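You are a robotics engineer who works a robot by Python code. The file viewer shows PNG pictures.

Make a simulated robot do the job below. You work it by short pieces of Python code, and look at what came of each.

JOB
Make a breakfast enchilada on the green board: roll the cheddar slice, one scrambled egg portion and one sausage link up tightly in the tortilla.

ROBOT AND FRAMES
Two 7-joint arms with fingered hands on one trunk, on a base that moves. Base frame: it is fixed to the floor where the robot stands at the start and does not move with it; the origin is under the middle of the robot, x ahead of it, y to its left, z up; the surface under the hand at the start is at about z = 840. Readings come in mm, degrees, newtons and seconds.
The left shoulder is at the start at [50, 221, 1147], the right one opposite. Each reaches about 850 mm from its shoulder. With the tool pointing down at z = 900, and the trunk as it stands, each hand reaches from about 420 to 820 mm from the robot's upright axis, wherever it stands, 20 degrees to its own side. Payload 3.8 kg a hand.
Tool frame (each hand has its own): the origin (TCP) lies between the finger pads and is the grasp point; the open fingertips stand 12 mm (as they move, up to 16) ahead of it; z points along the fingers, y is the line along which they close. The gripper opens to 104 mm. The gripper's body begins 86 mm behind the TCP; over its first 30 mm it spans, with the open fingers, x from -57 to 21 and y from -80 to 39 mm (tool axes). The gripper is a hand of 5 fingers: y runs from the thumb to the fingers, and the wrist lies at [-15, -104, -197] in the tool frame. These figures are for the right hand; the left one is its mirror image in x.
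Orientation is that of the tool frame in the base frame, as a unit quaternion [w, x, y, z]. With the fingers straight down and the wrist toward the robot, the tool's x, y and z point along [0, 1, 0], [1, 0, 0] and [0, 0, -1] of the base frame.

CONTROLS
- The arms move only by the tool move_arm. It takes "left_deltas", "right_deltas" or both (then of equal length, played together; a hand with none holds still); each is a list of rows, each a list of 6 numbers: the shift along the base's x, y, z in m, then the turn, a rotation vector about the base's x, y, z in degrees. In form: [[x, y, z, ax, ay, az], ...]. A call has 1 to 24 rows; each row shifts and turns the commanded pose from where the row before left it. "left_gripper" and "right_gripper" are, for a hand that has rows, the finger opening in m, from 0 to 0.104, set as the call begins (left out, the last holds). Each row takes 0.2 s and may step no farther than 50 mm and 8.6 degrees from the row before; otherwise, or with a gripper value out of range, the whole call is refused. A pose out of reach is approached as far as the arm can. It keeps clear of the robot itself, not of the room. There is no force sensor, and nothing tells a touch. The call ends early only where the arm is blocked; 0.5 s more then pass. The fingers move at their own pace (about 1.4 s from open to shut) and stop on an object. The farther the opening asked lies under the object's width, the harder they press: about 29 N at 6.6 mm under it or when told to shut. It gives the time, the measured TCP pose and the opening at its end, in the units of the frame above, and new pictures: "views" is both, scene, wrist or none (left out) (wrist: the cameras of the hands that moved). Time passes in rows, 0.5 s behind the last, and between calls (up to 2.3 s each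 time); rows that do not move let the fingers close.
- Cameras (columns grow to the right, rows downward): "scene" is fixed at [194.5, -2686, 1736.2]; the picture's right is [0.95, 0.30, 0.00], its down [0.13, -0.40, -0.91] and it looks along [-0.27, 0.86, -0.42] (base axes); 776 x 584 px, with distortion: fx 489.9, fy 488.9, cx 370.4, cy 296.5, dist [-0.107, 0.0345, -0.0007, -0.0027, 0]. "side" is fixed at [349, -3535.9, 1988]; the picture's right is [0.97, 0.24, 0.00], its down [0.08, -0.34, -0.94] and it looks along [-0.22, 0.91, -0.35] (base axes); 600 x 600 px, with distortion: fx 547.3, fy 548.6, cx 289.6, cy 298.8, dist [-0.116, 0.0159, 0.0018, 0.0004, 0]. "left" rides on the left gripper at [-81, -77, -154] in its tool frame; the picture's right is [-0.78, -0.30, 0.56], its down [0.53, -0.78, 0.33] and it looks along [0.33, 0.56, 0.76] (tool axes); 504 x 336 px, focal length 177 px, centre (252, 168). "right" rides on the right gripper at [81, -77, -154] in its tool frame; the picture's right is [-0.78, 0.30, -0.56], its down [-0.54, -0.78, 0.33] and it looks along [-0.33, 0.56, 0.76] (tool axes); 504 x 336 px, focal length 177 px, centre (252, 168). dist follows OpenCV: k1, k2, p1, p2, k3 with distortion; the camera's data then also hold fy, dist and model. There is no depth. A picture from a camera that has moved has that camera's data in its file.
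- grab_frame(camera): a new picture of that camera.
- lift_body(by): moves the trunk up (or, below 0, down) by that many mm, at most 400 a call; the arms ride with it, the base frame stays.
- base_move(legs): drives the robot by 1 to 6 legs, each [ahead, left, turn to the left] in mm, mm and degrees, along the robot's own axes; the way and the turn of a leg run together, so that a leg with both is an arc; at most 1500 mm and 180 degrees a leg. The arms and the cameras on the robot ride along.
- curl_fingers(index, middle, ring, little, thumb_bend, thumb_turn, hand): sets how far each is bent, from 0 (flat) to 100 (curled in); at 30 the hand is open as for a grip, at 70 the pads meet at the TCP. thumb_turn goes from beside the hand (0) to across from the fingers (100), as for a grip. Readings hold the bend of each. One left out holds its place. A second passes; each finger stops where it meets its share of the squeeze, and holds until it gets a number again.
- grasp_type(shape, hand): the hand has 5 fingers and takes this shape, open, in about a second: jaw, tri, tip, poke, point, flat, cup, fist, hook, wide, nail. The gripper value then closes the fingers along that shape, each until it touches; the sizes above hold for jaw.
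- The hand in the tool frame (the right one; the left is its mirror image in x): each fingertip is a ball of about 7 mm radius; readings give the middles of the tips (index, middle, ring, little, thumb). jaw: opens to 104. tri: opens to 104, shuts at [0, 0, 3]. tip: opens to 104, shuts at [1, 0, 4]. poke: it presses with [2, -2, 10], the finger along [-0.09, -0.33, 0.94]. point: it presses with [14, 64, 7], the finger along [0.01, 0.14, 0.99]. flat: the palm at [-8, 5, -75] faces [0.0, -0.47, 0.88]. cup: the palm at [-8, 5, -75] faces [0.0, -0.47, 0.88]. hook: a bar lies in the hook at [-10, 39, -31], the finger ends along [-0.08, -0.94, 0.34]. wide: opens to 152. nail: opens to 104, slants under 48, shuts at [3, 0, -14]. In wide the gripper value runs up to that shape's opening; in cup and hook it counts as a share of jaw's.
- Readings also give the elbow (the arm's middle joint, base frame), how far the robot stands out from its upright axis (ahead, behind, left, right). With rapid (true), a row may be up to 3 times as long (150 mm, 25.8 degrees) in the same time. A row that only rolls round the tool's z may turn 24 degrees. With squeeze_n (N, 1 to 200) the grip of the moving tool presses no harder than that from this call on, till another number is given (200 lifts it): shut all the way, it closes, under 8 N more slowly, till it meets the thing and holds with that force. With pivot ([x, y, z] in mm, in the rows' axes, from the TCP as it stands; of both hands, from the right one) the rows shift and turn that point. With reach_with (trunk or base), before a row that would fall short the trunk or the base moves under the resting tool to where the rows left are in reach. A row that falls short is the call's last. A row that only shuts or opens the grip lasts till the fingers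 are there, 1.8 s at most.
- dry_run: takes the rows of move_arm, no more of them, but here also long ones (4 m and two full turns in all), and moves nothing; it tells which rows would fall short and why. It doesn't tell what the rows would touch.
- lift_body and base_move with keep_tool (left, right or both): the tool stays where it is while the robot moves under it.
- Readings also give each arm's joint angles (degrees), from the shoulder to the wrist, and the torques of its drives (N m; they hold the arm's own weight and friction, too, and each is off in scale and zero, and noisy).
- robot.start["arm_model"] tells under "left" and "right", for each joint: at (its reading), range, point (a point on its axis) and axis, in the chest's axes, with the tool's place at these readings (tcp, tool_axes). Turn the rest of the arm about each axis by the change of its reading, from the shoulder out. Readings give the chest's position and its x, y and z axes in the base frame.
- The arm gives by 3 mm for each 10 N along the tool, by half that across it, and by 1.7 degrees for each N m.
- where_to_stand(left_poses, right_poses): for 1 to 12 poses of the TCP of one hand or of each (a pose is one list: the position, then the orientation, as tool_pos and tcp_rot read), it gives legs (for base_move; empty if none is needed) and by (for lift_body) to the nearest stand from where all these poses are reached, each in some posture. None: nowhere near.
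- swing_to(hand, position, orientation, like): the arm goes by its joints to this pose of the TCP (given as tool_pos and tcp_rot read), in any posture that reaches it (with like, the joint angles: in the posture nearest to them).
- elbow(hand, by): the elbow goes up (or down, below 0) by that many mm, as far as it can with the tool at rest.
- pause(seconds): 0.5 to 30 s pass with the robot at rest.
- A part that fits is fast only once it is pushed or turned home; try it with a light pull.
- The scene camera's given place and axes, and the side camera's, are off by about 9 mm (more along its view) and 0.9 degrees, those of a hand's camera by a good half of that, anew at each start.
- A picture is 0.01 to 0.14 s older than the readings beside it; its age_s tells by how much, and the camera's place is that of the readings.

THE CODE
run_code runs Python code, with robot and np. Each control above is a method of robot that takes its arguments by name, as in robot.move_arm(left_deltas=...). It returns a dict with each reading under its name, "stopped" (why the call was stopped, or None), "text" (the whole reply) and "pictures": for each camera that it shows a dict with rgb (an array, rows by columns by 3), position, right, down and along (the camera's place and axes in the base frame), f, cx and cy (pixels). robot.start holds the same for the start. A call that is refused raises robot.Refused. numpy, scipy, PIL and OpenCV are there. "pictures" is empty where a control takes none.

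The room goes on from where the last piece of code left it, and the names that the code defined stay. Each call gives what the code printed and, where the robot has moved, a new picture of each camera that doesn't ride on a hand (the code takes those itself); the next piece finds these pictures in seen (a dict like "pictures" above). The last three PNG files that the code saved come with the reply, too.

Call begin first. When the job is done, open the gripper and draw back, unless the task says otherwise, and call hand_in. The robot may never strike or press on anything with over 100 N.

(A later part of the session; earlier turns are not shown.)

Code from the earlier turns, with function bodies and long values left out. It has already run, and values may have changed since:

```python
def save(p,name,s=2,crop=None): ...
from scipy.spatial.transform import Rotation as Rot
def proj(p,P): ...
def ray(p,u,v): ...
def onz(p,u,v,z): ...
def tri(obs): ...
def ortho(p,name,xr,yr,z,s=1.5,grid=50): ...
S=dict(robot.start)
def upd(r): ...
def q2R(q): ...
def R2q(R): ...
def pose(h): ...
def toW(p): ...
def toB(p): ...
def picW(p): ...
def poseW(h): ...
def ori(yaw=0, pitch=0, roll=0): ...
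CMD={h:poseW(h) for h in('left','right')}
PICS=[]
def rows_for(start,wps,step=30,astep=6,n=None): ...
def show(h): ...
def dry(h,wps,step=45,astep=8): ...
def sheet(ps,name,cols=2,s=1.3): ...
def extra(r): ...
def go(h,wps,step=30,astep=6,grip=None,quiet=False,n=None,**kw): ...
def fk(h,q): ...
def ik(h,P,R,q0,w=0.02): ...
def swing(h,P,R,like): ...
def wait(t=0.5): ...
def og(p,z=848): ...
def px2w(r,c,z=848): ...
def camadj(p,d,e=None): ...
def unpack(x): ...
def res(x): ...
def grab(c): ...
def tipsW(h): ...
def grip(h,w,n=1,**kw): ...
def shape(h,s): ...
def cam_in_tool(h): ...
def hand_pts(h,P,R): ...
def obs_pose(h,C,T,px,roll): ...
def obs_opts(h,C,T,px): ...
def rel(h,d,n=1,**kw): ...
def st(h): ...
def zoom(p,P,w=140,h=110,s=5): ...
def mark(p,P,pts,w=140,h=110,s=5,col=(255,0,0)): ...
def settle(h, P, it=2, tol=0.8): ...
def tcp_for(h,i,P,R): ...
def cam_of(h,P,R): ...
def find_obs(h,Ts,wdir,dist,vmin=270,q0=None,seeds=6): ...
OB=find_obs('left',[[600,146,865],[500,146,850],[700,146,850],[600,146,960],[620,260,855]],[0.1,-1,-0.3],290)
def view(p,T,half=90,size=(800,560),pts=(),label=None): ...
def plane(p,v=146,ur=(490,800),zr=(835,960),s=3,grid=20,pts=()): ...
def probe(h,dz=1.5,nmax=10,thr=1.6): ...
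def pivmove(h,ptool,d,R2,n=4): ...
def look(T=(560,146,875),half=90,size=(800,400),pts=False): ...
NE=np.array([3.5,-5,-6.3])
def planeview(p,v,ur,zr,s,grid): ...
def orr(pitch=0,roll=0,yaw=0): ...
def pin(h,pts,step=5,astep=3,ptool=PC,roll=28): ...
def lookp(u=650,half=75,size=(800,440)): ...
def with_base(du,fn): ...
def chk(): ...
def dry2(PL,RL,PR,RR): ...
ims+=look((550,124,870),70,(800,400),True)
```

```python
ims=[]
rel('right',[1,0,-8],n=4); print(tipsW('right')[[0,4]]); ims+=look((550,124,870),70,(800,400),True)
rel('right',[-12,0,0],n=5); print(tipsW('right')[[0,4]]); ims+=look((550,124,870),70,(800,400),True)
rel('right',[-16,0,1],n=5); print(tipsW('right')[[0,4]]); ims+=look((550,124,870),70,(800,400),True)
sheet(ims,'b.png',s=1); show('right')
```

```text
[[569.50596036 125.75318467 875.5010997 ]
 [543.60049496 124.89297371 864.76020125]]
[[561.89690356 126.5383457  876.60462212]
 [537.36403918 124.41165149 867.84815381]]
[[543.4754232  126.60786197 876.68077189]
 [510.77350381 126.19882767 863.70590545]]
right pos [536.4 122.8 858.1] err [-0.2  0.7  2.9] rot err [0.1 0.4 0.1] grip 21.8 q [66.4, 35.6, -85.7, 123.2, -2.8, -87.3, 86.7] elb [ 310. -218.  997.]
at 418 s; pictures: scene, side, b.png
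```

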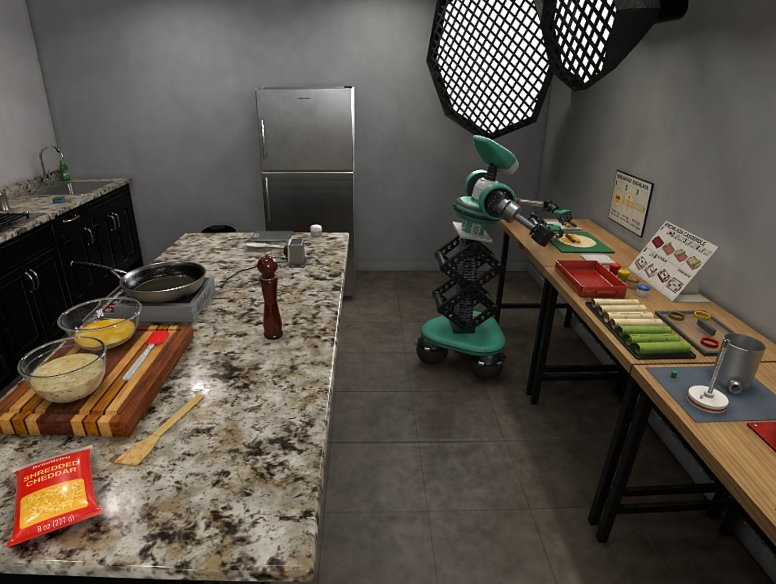

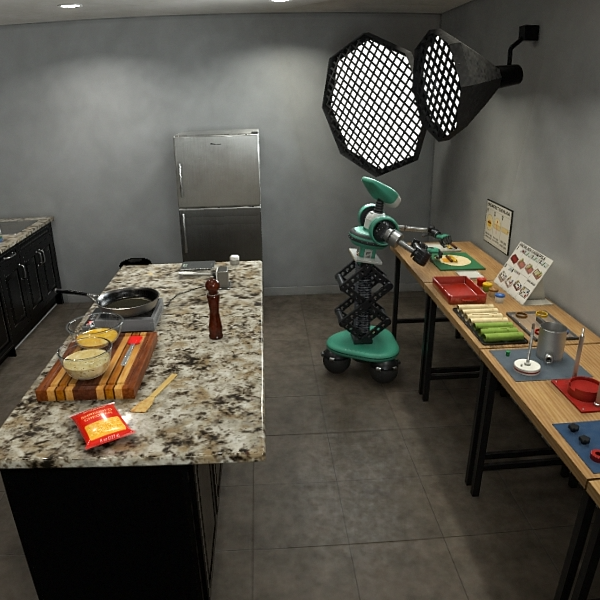

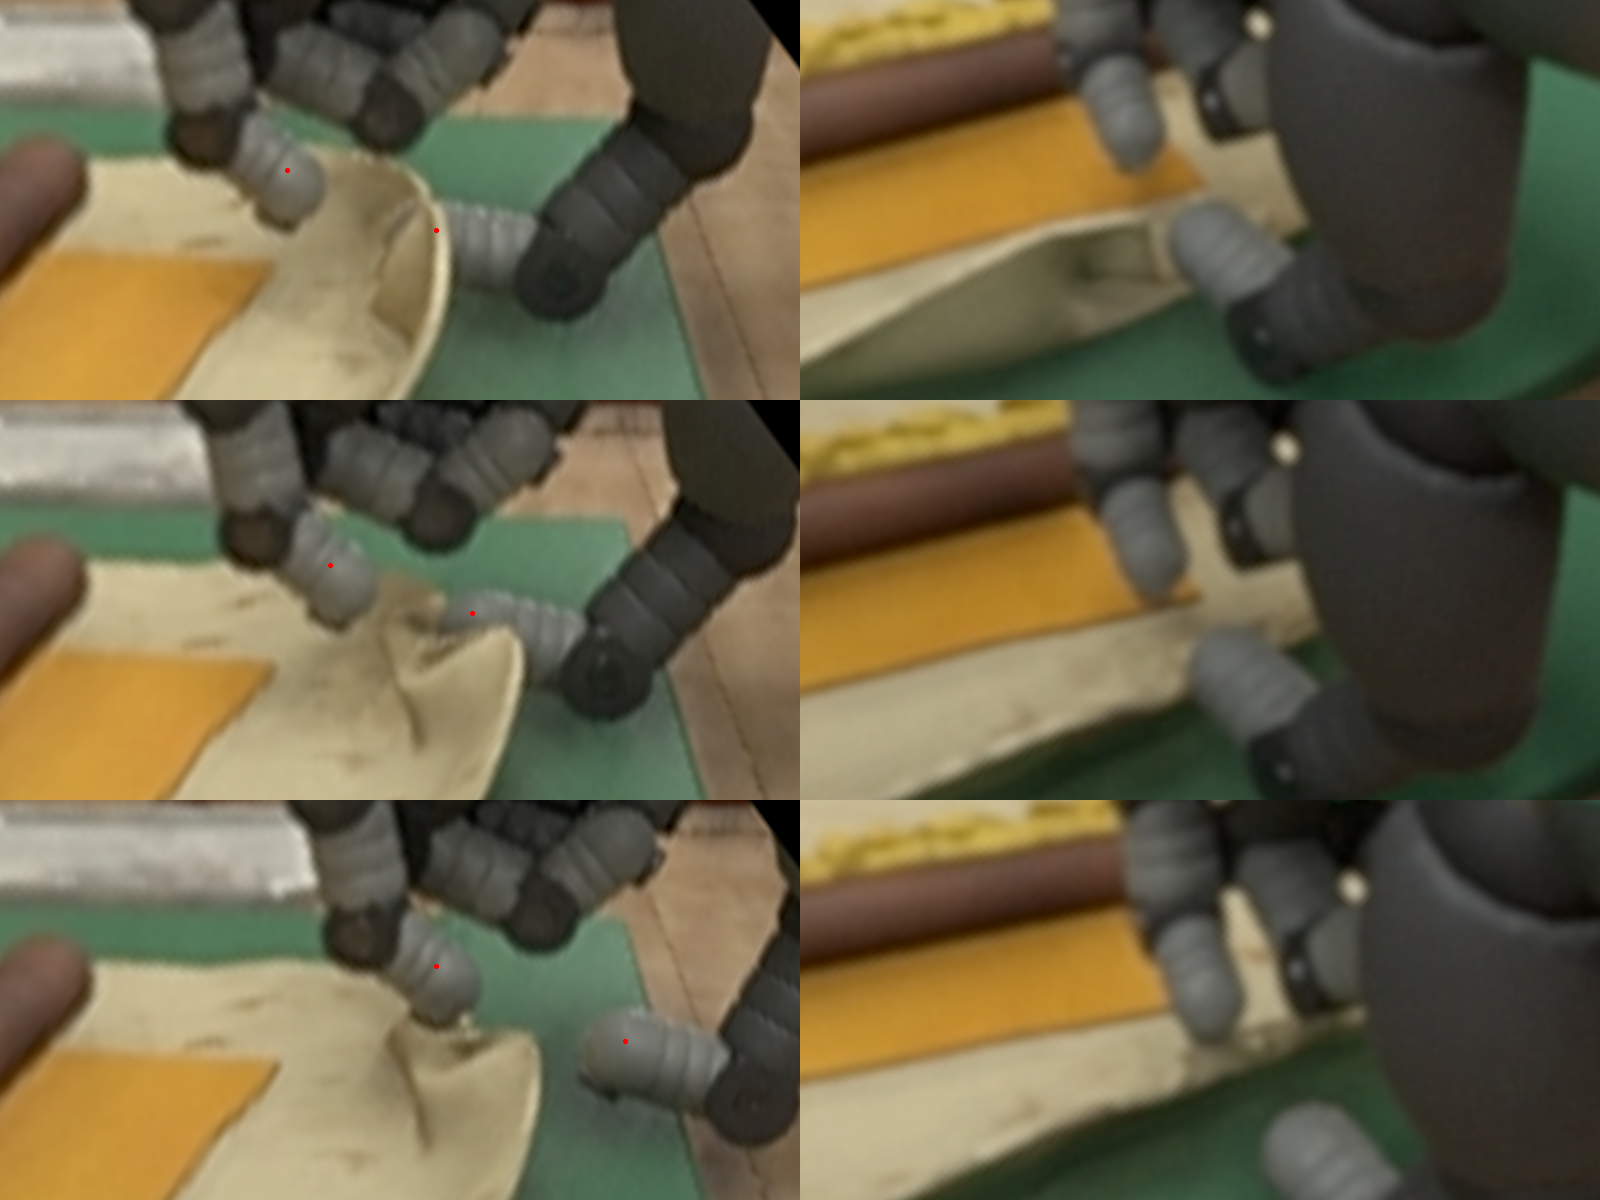

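```python
rel('right',[0,0,25],n=3)
go('right',([510,60,897],orr(25,5,0)),step=25,astep=7); wait()
a=grab('left');b=grab('right')
sheet([view(a,[535,130,860],45,size=(800,450)),view(b,[530,135,860],60,size=(800,450))],'a.png',s=1)
sheet([ortho(q,None,(490,640),(40,250),866,3.8,grid=20) for q in (a,b)],'b.png',s=1)
```

```text
right pos [512.1  62.6 899.4] err [2.1 2.6 2.4] rot err [ 0.2  0.2 -0.1] grip 13.9 q [67.3, 53.8, -80.9, 138.0, 4.0, -80.2, 87.4] elb [ 265. -291. 1031.]
at 423 s; pictures: scene, side, a.png, b.png
```

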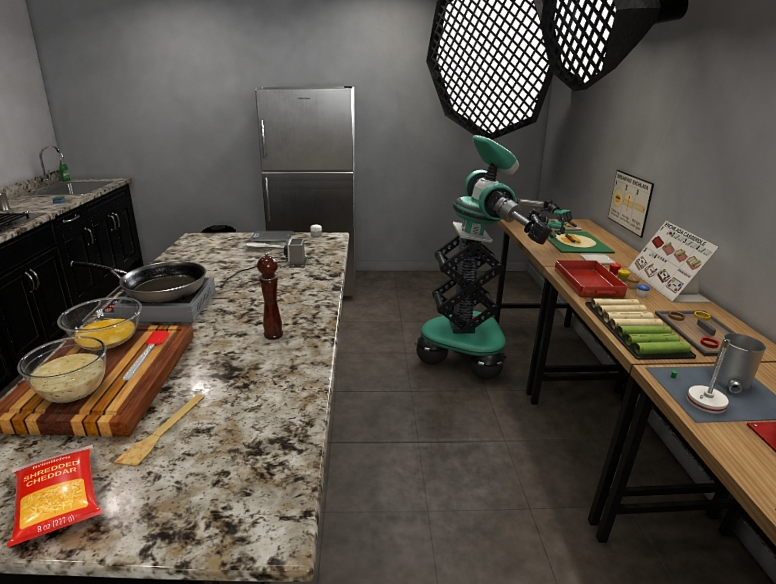

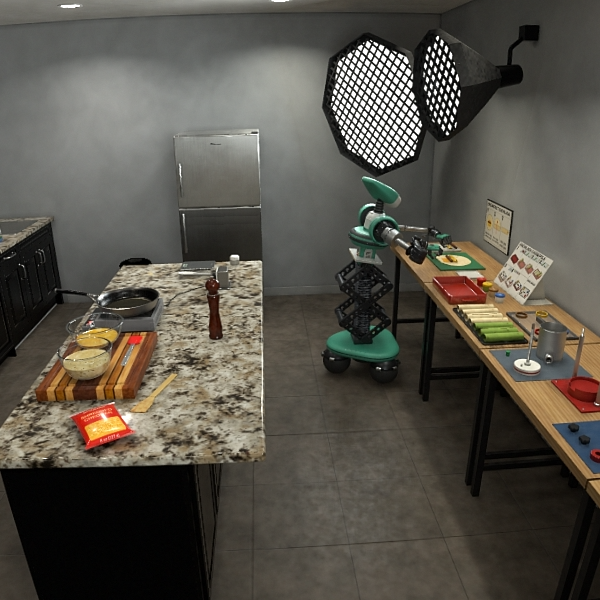

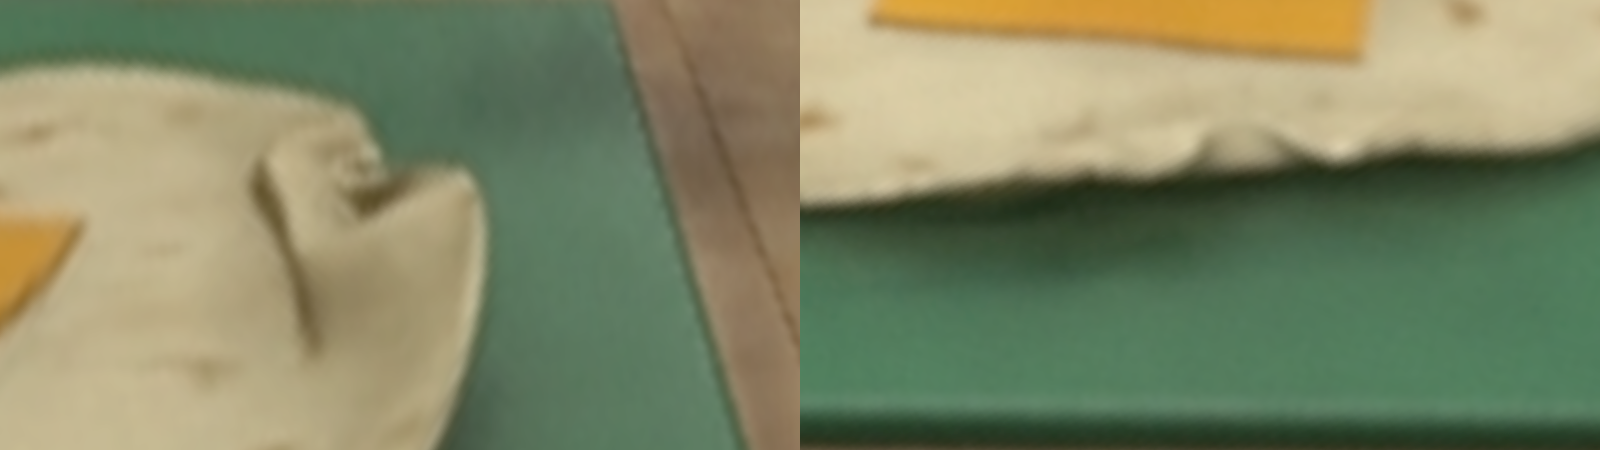

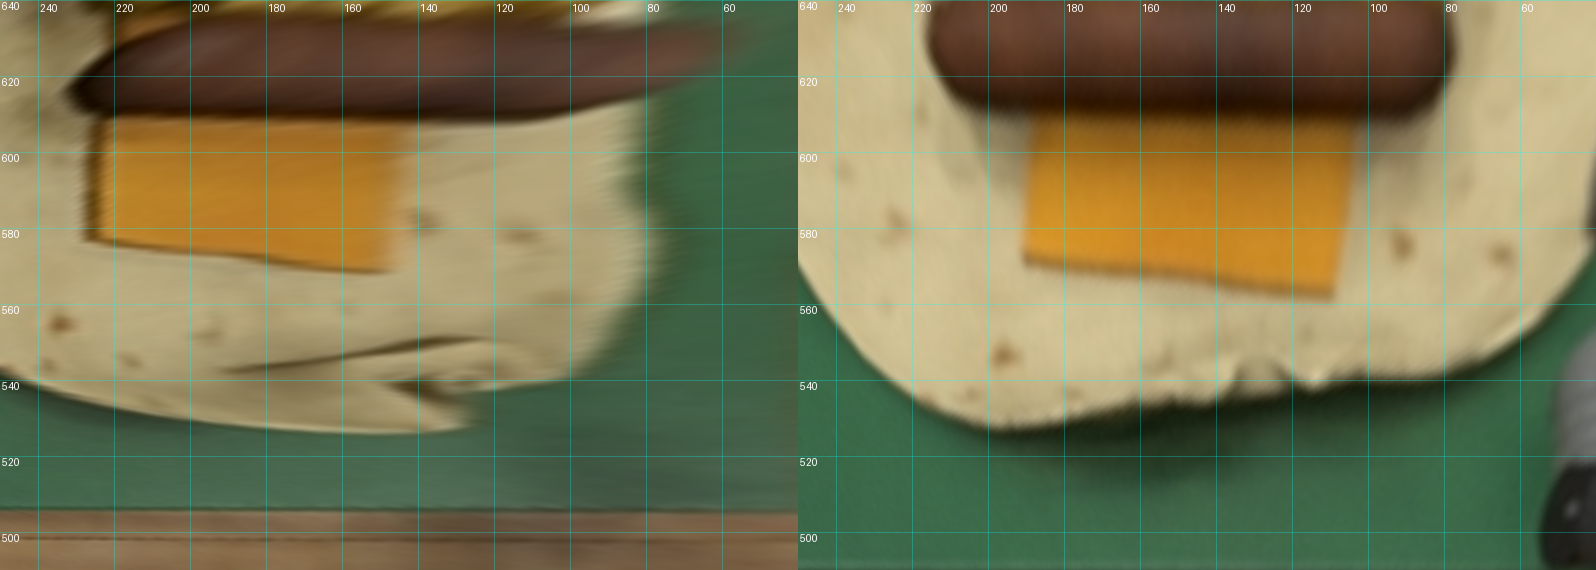

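```python
go('right',([535,110,915],orr(8,20,0)),step=25,astep=7)
shape('right','tip'); grip('right',26,squeeze_n=20); wait(); print(S['right_grip_width'])
Rp=orr(8,28)
go('right',([539,118,895],Rp),step=15,astep=5)
go('right',([539,118,876],Rp),step=6); settle('right',[539,118,876]); st('right'); print(tipsW('right')[[0,4]])
ims=look((545,120,870),70,(800,400),True)
rel('right',[0,0,-7.5],n=3); st('right'); print(tipsW('right')[[0,4]])
ims+=look((545,120,870),70,(800,400),True)
sheet(ims,'b.png',s=1)
```

```text
right pos [536.7 112.1 915.7] err [1.7 2.1 0.7] rot err [ 0.2  0.  -0.2] grip 13.9 q [72.0, 49.0, -71.7, 126.3, 34.7, -68.6, 84.2] elb [ 288. -277. 1041.]
24.0
right pos [539.5 118.7 893.7] err [ 0.5  0.7 -1.3] rot err [-0.1  0.3  0.2] grip 24.0 q [66.3, 51.2, -71.2, 124.6, 31.7, -57.3, 86.7] elb [ 271. -285. 1028.]
right pos [538.3 118.2 874.3] err [-0.7  0.2 -1.7] rot err [-0.2  0.2  0.2] grip 24.0 q [63.9, 51.2, -72.0, 123.7, 28.6, -55.5, 87.4] elb [ 267. -282. 1022.]
cmd [538.6 117.7 877.8] pos [540.3 118.2 875.5] w 24.0 tipz [867.6 906.2 903.9 905.1 863. ] tq [11.5, 1.56, 8.43, 1.67, -0.76, 0.48, -0.21]
[[561.40337399 119.41695806 874.58093814]
 [519.83949754 119.0932861  870.01153875]]
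cmd [538.6 117.7 870.3] pos [540.7 119.  870.7] w 24.0 tipz [862.8 901.4 899.1 900.3 858.2] tq [10.85, 1.43, 8.28, 1.58, -0.84, 0.49, -0.19]
[[561.86196354 120.2167678  869.78093814]
 [520.29808709 119.89309585 865.21153875]]
at 431 s; pictures: scene, side, b.png
```

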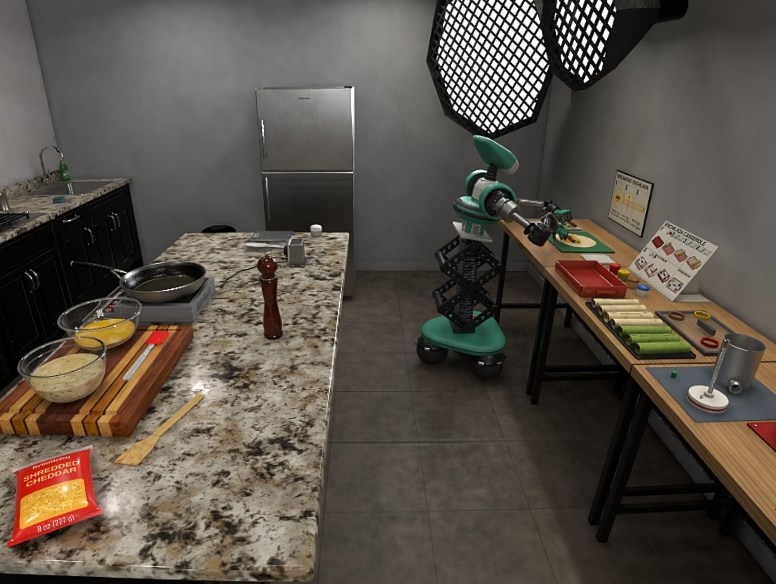

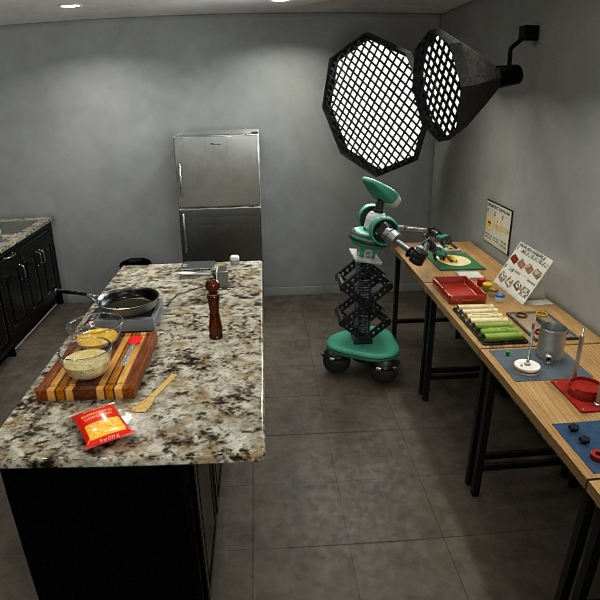

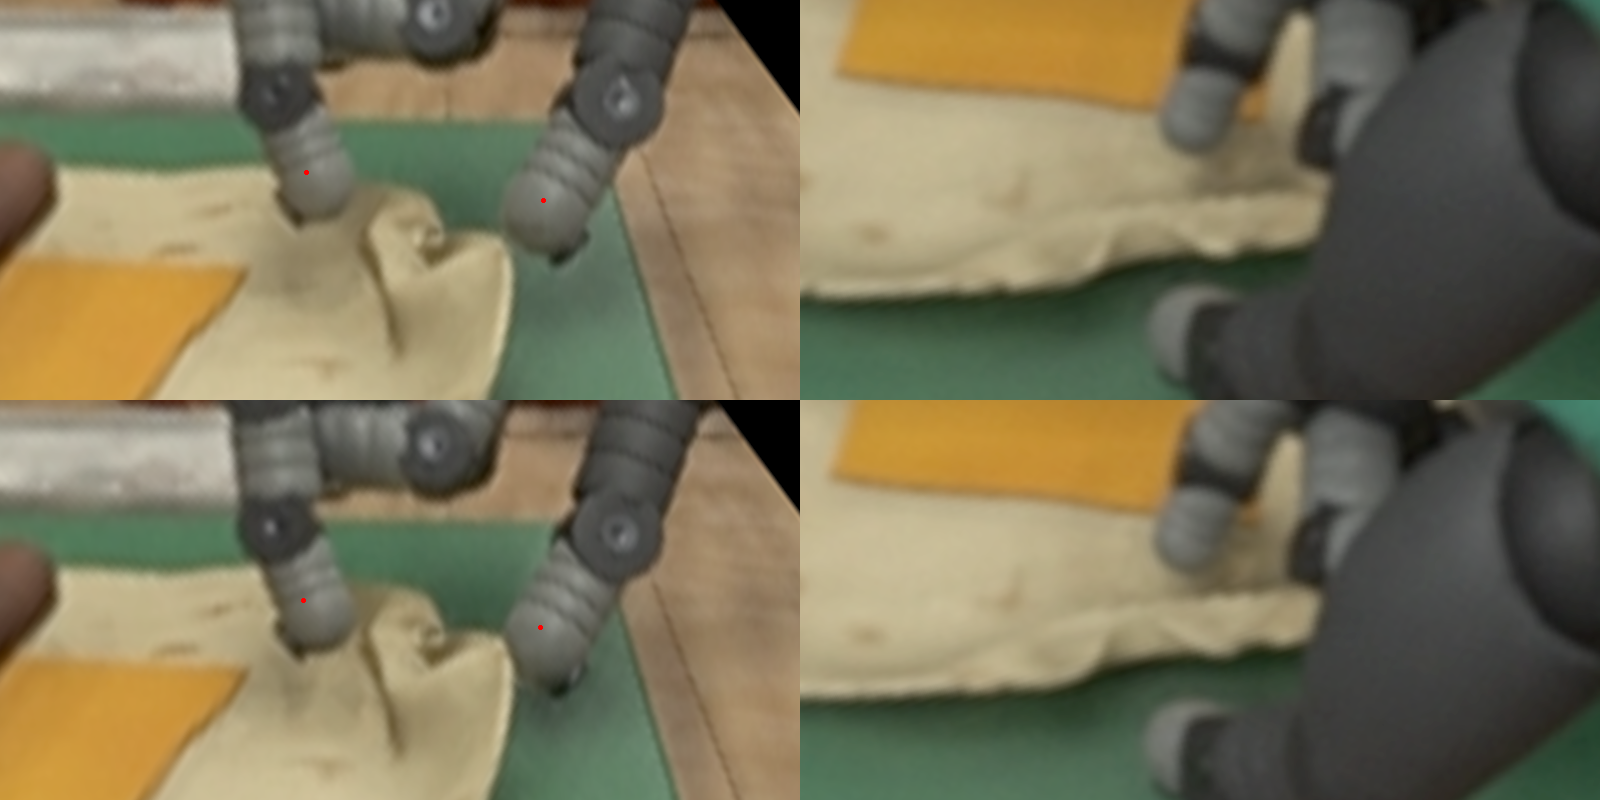

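```python
rel('right',[0,0,-3.5],n=2); st('right')
rel('right',[8,0,0],n=4); st('right'); print(tipsW('right')[[0,4]])
ims=look((550,120,870),70,(800,400),True)
grip('right',14,squeeze_n=5); st('right'); print(tipsW('right')[[0,4]])
ims+=look((550,120,870),70,(800,400),True)
sheet(ims,'b.png',s=1)
```

```text
cmd [538.6 117.7 866.8] pos [538.5 117.7 867. ] w 24.1 tipz [859.1 897.7 895.4 896.6 854.5] tq [10.48, 2.13, 7.7, 1.26, -0.71, 0.32, -0.22]
cmd [546.6 117.7 866.8] pos [546.9 117.7 868.7] w 26.7 tipz [860.7 899.4 897.2 898.4 856.2] tq [10.93, 1.38, 8.04, 1.42, -0.84, 0.49, -0.16]
[[568.05355723 118.92157036 867.74695131]
 [526.4827945  118.5797487  863.24197139]]
cmd [546.6 117.7 866.8] pos [547.  118.  868.4] w 13.6 tipz [860.2 897.2 898.  898.6 856. ] tq [11.27, 1.68, 8.46, 1.87, -0.76, 0.5, -0.18]
[[559.19502008 121.40257321 867.20670305]
 [532.8241389  119.3984822  863.01024683]]
at 435 s; pictures: scene, side, b.png
```

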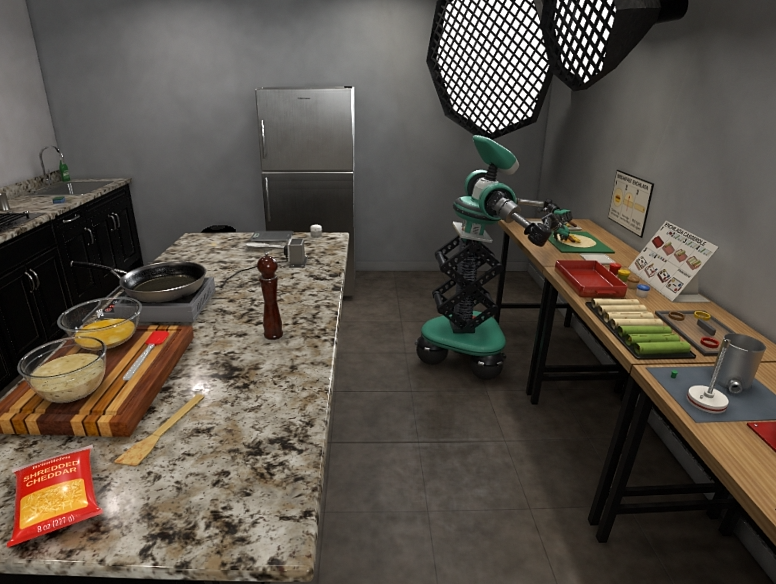

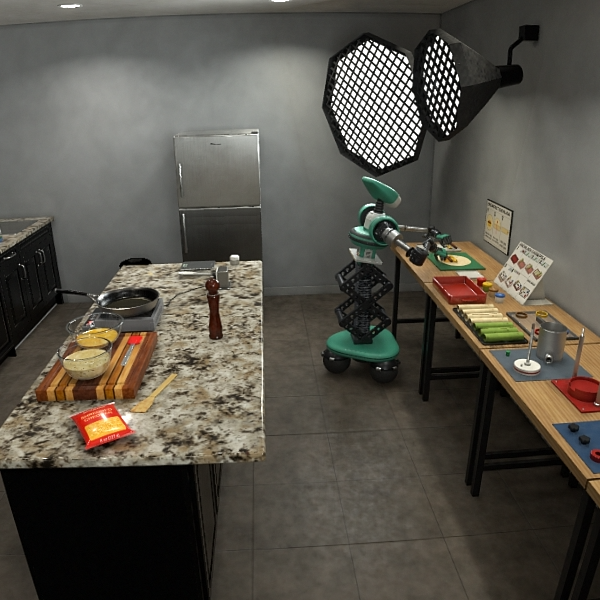

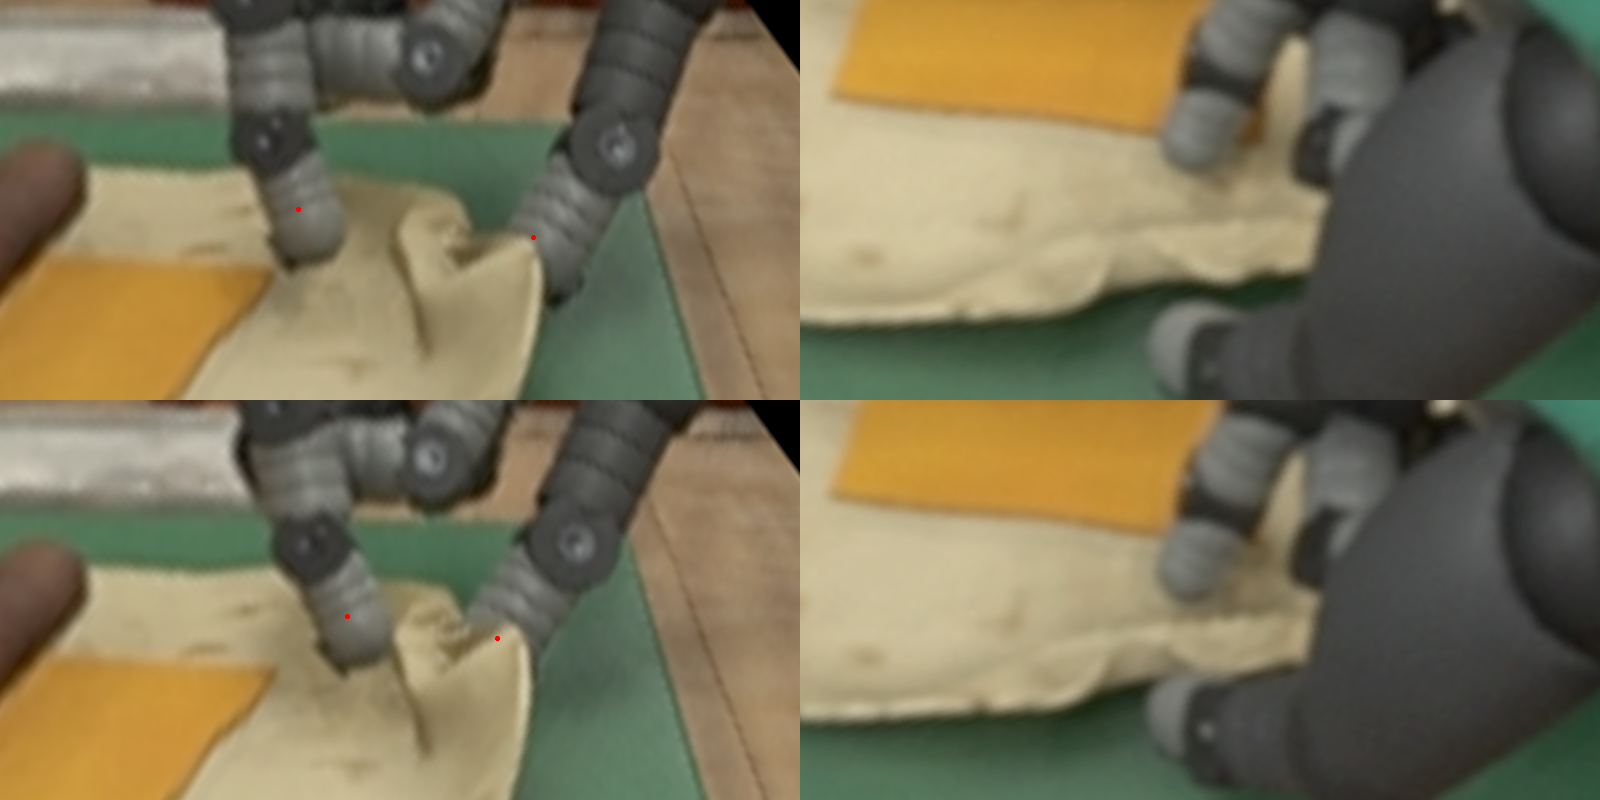

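```python
grip('right',30,squeeze_n=20); rel('right',[-6,0,2],n=2); rel('right',[0,0,40],n=3)
def mirR(R): return Rot.from_matrix(np.diag([1,-1,1])@R.as_matrix()@np.diag([-1,1,1]))
def mirP(P): return np.array([P[0],2*147-P[1],P[2]],float)
OBR=(mirP([675,320,892]),mirR(OB[1]))
shape('right','fist')
dry('right',[(OBR[0]+[-40,0,60],OBR[1]),(OBR[0],OBR[1])])
go('right',[(OBR[0]+[-40,0,60],OBR[1])],step=30,astep=7)
go('right',[(OBR[0],OBR[1])],step=15)
go('left',[(CMD['left'][0]+[-20,0,50],CMD['left'][1])],step=30)
shape('left','tip'); grip('left',26,squeeze_n=20)
Rq=orr(8,-28)
go('left',[([535,178,905],Rq)],step=30,astep=7); wait(); print(S['left_grip_width'])
def look(T=(560,146,875),half=90,size=(800,400),h=None):
    a=grab('left');b=grab('right'); pts=() if h is None else (a if h=='left' else b)['tips'][[0,4]]
    return [view(a,T,half,size=size),view(b,T,half,size=size,pts=pts)]
sheet(look((540,170,875),70,(800,500),'left'),'b.png',s=1)
a,b=PICS[-2:]
sheet([ortho(q,None,(490,640),(60,270),866,3.8,grid=20) for q in (a,b)],'a.png',s=1)
```

```text
every row is in reach
right fingertips at the last pose, as now bent (base frame): [[638.0, 139.0, 930.0], [653.0, 138.0, 929.0], [667.0, 131.0, 933.0], [679.0, 127.0, 940.0], [628.0, 183.0, 916.0]]
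right pos [633.3 -24.1 954.6] err [-1.7  1.9  2.6] rot err [ 0.3 -0.2  0.2] grip 0.0 q [62.2, 59.2, -54.3, 87.6, 138.9, -45.4, -80.7] elb [ 242. -311. 1043.]
right pos [674.6 -23.6 891. ] err [-0.4  2.4 -1. ] rot err [ 0.1 -0.1 -0. ] grip 0.0 q [62.2, 48.2, -55.9, 70.2, 139.9, -49.9, -90.8] elb [ 271. -275. 1017.]
left pos [654.5 323.3 940.3] err [-0.5  3.3 -1.7] rot err [ 0.2 -0.   0.1] grip 0.0 q [63.1, 54.4, -54.1, 80.3, 137.2, -48.0, -82.4] elb [ 258.  592. 1034.]
left pos [534.1 176.9 906. ] err [-0.9 -1.1  1. ] rot err [ 0.  -0.3  0.2] grip 23.4 q [70.4, 52.4, -73.6, 126.9, 32.6, -58.2, 89.2] elb [ 274.  581. 1037.]
23.4
at 451 s; pictures: scene, side, b.png, a.png
```

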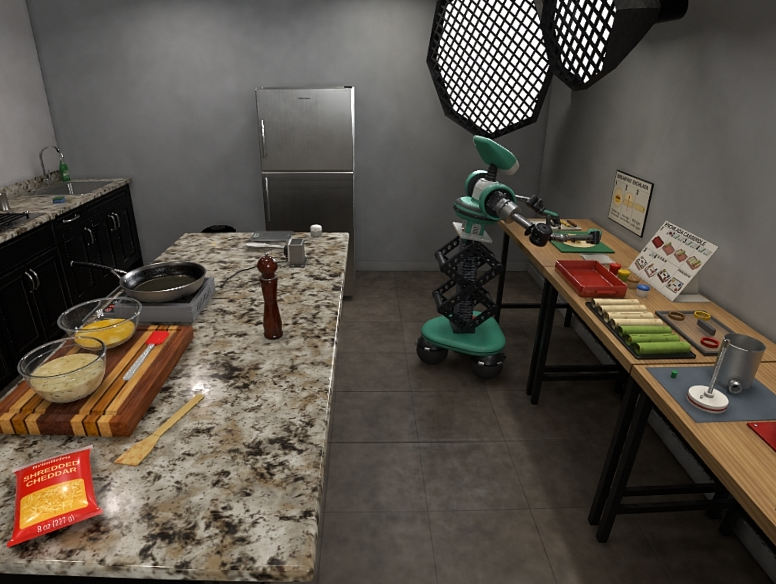

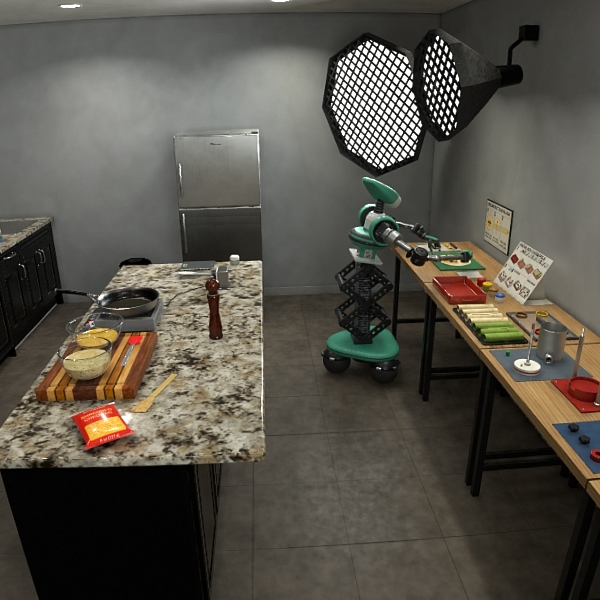

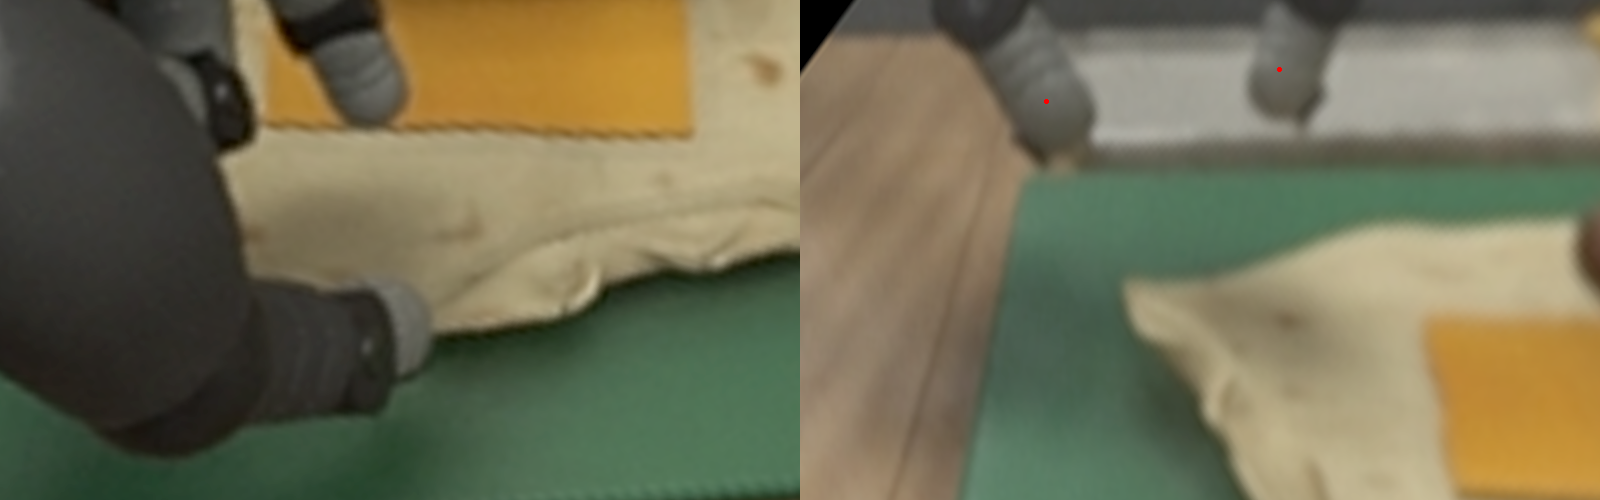

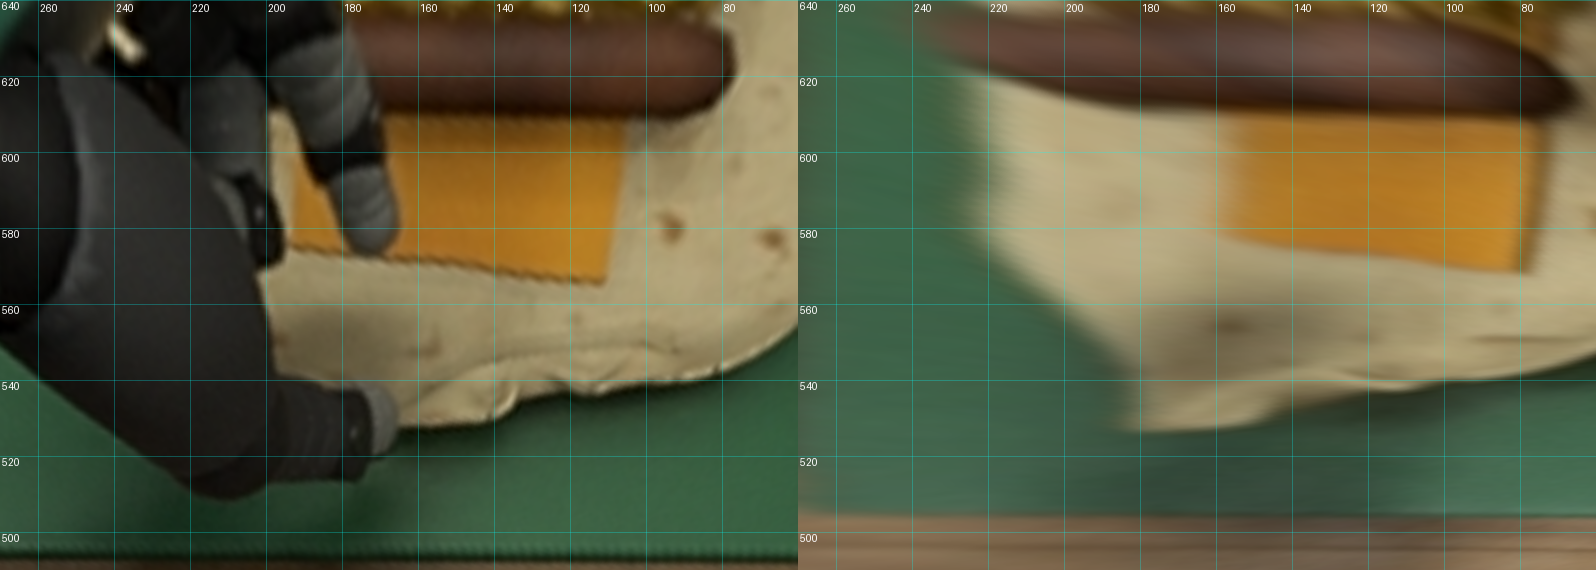

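```python
import inspect
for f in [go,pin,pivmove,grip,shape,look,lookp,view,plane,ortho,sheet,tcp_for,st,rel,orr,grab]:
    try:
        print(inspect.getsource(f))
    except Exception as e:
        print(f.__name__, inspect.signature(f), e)
st()
```

```text
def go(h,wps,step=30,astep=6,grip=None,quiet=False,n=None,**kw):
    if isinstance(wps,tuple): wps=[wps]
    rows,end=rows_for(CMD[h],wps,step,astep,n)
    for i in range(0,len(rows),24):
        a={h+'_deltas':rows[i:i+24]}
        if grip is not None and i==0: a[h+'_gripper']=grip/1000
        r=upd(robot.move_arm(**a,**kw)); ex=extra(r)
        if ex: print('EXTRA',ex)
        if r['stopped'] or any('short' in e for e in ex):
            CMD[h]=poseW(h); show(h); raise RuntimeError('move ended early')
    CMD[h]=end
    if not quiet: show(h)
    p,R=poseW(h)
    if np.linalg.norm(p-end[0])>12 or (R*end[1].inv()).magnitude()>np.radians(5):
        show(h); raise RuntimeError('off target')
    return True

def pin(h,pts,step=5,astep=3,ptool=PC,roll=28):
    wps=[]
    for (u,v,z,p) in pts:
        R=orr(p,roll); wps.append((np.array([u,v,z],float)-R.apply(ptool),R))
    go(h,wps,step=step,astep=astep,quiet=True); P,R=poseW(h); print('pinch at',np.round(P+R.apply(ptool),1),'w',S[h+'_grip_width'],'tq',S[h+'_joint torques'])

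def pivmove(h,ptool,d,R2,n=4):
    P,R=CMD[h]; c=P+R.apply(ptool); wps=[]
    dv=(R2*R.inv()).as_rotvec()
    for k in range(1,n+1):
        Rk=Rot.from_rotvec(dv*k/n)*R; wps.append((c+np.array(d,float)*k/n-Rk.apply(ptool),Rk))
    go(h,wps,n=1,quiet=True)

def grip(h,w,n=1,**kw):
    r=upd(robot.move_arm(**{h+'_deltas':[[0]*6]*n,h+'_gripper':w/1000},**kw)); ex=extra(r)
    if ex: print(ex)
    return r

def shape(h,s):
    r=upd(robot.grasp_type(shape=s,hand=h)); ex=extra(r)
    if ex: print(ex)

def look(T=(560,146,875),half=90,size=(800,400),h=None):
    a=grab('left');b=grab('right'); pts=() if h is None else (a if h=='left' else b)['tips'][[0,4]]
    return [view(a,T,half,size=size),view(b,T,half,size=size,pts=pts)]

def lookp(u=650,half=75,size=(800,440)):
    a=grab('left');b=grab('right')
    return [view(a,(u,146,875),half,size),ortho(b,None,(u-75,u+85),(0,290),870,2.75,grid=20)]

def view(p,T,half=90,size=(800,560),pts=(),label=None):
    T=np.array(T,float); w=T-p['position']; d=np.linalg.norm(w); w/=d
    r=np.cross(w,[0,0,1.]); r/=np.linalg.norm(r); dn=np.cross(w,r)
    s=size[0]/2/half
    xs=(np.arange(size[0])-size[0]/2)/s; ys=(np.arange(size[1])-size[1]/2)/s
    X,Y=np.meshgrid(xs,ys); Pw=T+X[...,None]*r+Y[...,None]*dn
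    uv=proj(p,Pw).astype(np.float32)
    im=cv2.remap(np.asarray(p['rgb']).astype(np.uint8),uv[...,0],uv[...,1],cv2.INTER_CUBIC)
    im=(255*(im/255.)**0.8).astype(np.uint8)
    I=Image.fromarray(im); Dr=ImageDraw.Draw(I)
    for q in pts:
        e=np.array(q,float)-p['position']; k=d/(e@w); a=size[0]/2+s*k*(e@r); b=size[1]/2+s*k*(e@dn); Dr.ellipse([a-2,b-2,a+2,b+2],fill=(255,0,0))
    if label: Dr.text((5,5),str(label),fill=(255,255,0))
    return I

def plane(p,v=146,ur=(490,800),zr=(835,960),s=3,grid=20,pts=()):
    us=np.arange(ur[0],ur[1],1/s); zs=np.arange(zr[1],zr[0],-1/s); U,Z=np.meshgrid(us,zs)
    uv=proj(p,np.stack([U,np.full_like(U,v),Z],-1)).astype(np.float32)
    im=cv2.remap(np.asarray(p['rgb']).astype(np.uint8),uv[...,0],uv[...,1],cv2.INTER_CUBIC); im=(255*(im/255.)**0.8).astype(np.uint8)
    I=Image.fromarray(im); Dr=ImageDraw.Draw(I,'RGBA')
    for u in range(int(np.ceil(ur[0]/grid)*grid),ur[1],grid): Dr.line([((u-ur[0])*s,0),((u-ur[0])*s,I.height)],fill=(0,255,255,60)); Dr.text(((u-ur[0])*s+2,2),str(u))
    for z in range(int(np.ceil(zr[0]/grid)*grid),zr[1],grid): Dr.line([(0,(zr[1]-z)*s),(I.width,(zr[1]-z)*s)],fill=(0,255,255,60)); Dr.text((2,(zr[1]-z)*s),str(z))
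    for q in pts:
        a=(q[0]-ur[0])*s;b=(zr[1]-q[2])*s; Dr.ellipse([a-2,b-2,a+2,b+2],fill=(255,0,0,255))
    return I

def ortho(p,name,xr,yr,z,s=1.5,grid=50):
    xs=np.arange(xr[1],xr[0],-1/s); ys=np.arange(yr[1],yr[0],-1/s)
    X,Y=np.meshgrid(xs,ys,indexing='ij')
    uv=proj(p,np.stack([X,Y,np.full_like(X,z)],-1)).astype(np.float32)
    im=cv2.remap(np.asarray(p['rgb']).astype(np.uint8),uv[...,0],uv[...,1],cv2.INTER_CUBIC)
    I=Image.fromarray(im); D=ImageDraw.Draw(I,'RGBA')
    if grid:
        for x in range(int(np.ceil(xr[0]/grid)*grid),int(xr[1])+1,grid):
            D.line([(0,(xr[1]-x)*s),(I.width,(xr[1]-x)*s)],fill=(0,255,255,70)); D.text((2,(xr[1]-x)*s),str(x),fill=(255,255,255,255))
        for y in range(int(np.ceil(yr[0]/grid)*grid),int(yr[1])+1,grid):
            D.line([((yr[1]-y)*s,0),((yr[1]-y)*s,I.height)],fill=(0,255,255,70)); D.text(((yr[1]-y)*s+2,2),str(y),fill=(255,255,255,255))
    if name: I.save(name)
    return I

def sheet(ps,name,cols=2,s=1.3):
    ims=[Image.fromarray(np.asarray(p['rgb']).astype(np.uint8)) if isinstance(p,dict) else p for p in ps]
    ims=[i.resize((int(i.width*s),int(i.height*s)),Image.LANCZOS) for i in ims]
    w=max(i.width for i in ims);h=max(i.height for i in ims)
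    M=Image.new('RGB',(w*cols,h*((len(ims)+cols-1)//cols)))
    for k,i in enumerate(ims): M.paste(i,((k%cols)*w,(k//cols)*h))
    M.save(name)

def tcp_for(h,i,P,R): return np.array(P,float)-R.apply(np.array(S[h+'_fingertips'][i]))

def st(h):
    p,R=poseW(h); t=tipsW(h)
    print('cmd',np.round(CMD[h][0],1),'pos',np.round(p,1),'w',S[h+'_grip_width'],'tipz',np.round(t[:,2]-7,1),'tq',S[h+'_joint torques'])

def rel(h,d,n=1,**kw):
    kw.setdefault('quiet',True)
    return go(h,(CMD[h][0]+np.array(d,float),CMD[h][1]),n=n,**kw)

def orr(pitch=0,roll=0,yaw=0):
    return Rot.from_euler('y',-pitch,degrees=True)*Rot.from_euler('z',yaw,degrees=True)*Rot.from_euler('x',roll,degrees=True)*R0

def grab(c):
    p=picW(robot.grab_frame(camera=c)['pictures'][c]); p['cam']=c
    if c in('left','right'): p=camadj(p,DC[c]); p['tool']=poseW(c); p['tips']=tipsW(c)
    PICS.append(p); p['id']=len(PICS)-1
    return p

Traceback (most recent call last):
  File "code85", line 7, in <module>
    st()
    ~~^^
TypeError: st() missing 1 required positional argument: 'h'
at 451 s; pictures: none, as the robot has not moved
```

```python
st('left'); st('right'); print(np.round(tipsW('left'),1))
a=grab('left');b=grab('right');c=grab('scene')
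sheet([a,b],'a.png',2,1.6)
sheet([view(a,(535,175,865),60,size=(800,500),pts=a['tips'][[0,4]]),view(b,(535,175,870),70,size=(800,500),pts=a['tips'][[0,4]])],'b.png',2,1)
sheet([c],'c.png',1,1.5)
```

```text
cmd [535. 178. 905.] pos [534.  176.9 905.8] w 23.4 tipz [898.9 934.7 934.4 935.1 893.6] tq [10.36, 2.13, 6.52, 1.49, -0.48, 0.55, 0.03]
cmd [675. -26. 892.] pos [674.5 -24.7 892.4] w 0.0 tipz [927.  926.9 932.6 936.9 907.9] tq [14.5, 4.1, 8.52, 1.62, 0.86, 0.01, -0.15]
[[554.  174.4 905.9]
 [525.2 206.2 941.7]
 [521.4 224.9 941.4]
 [520.4 238.4 942.1]
 [513.7 175.6 900.6]]
at 451 s; pictures: a.png, b.png, c.png
```

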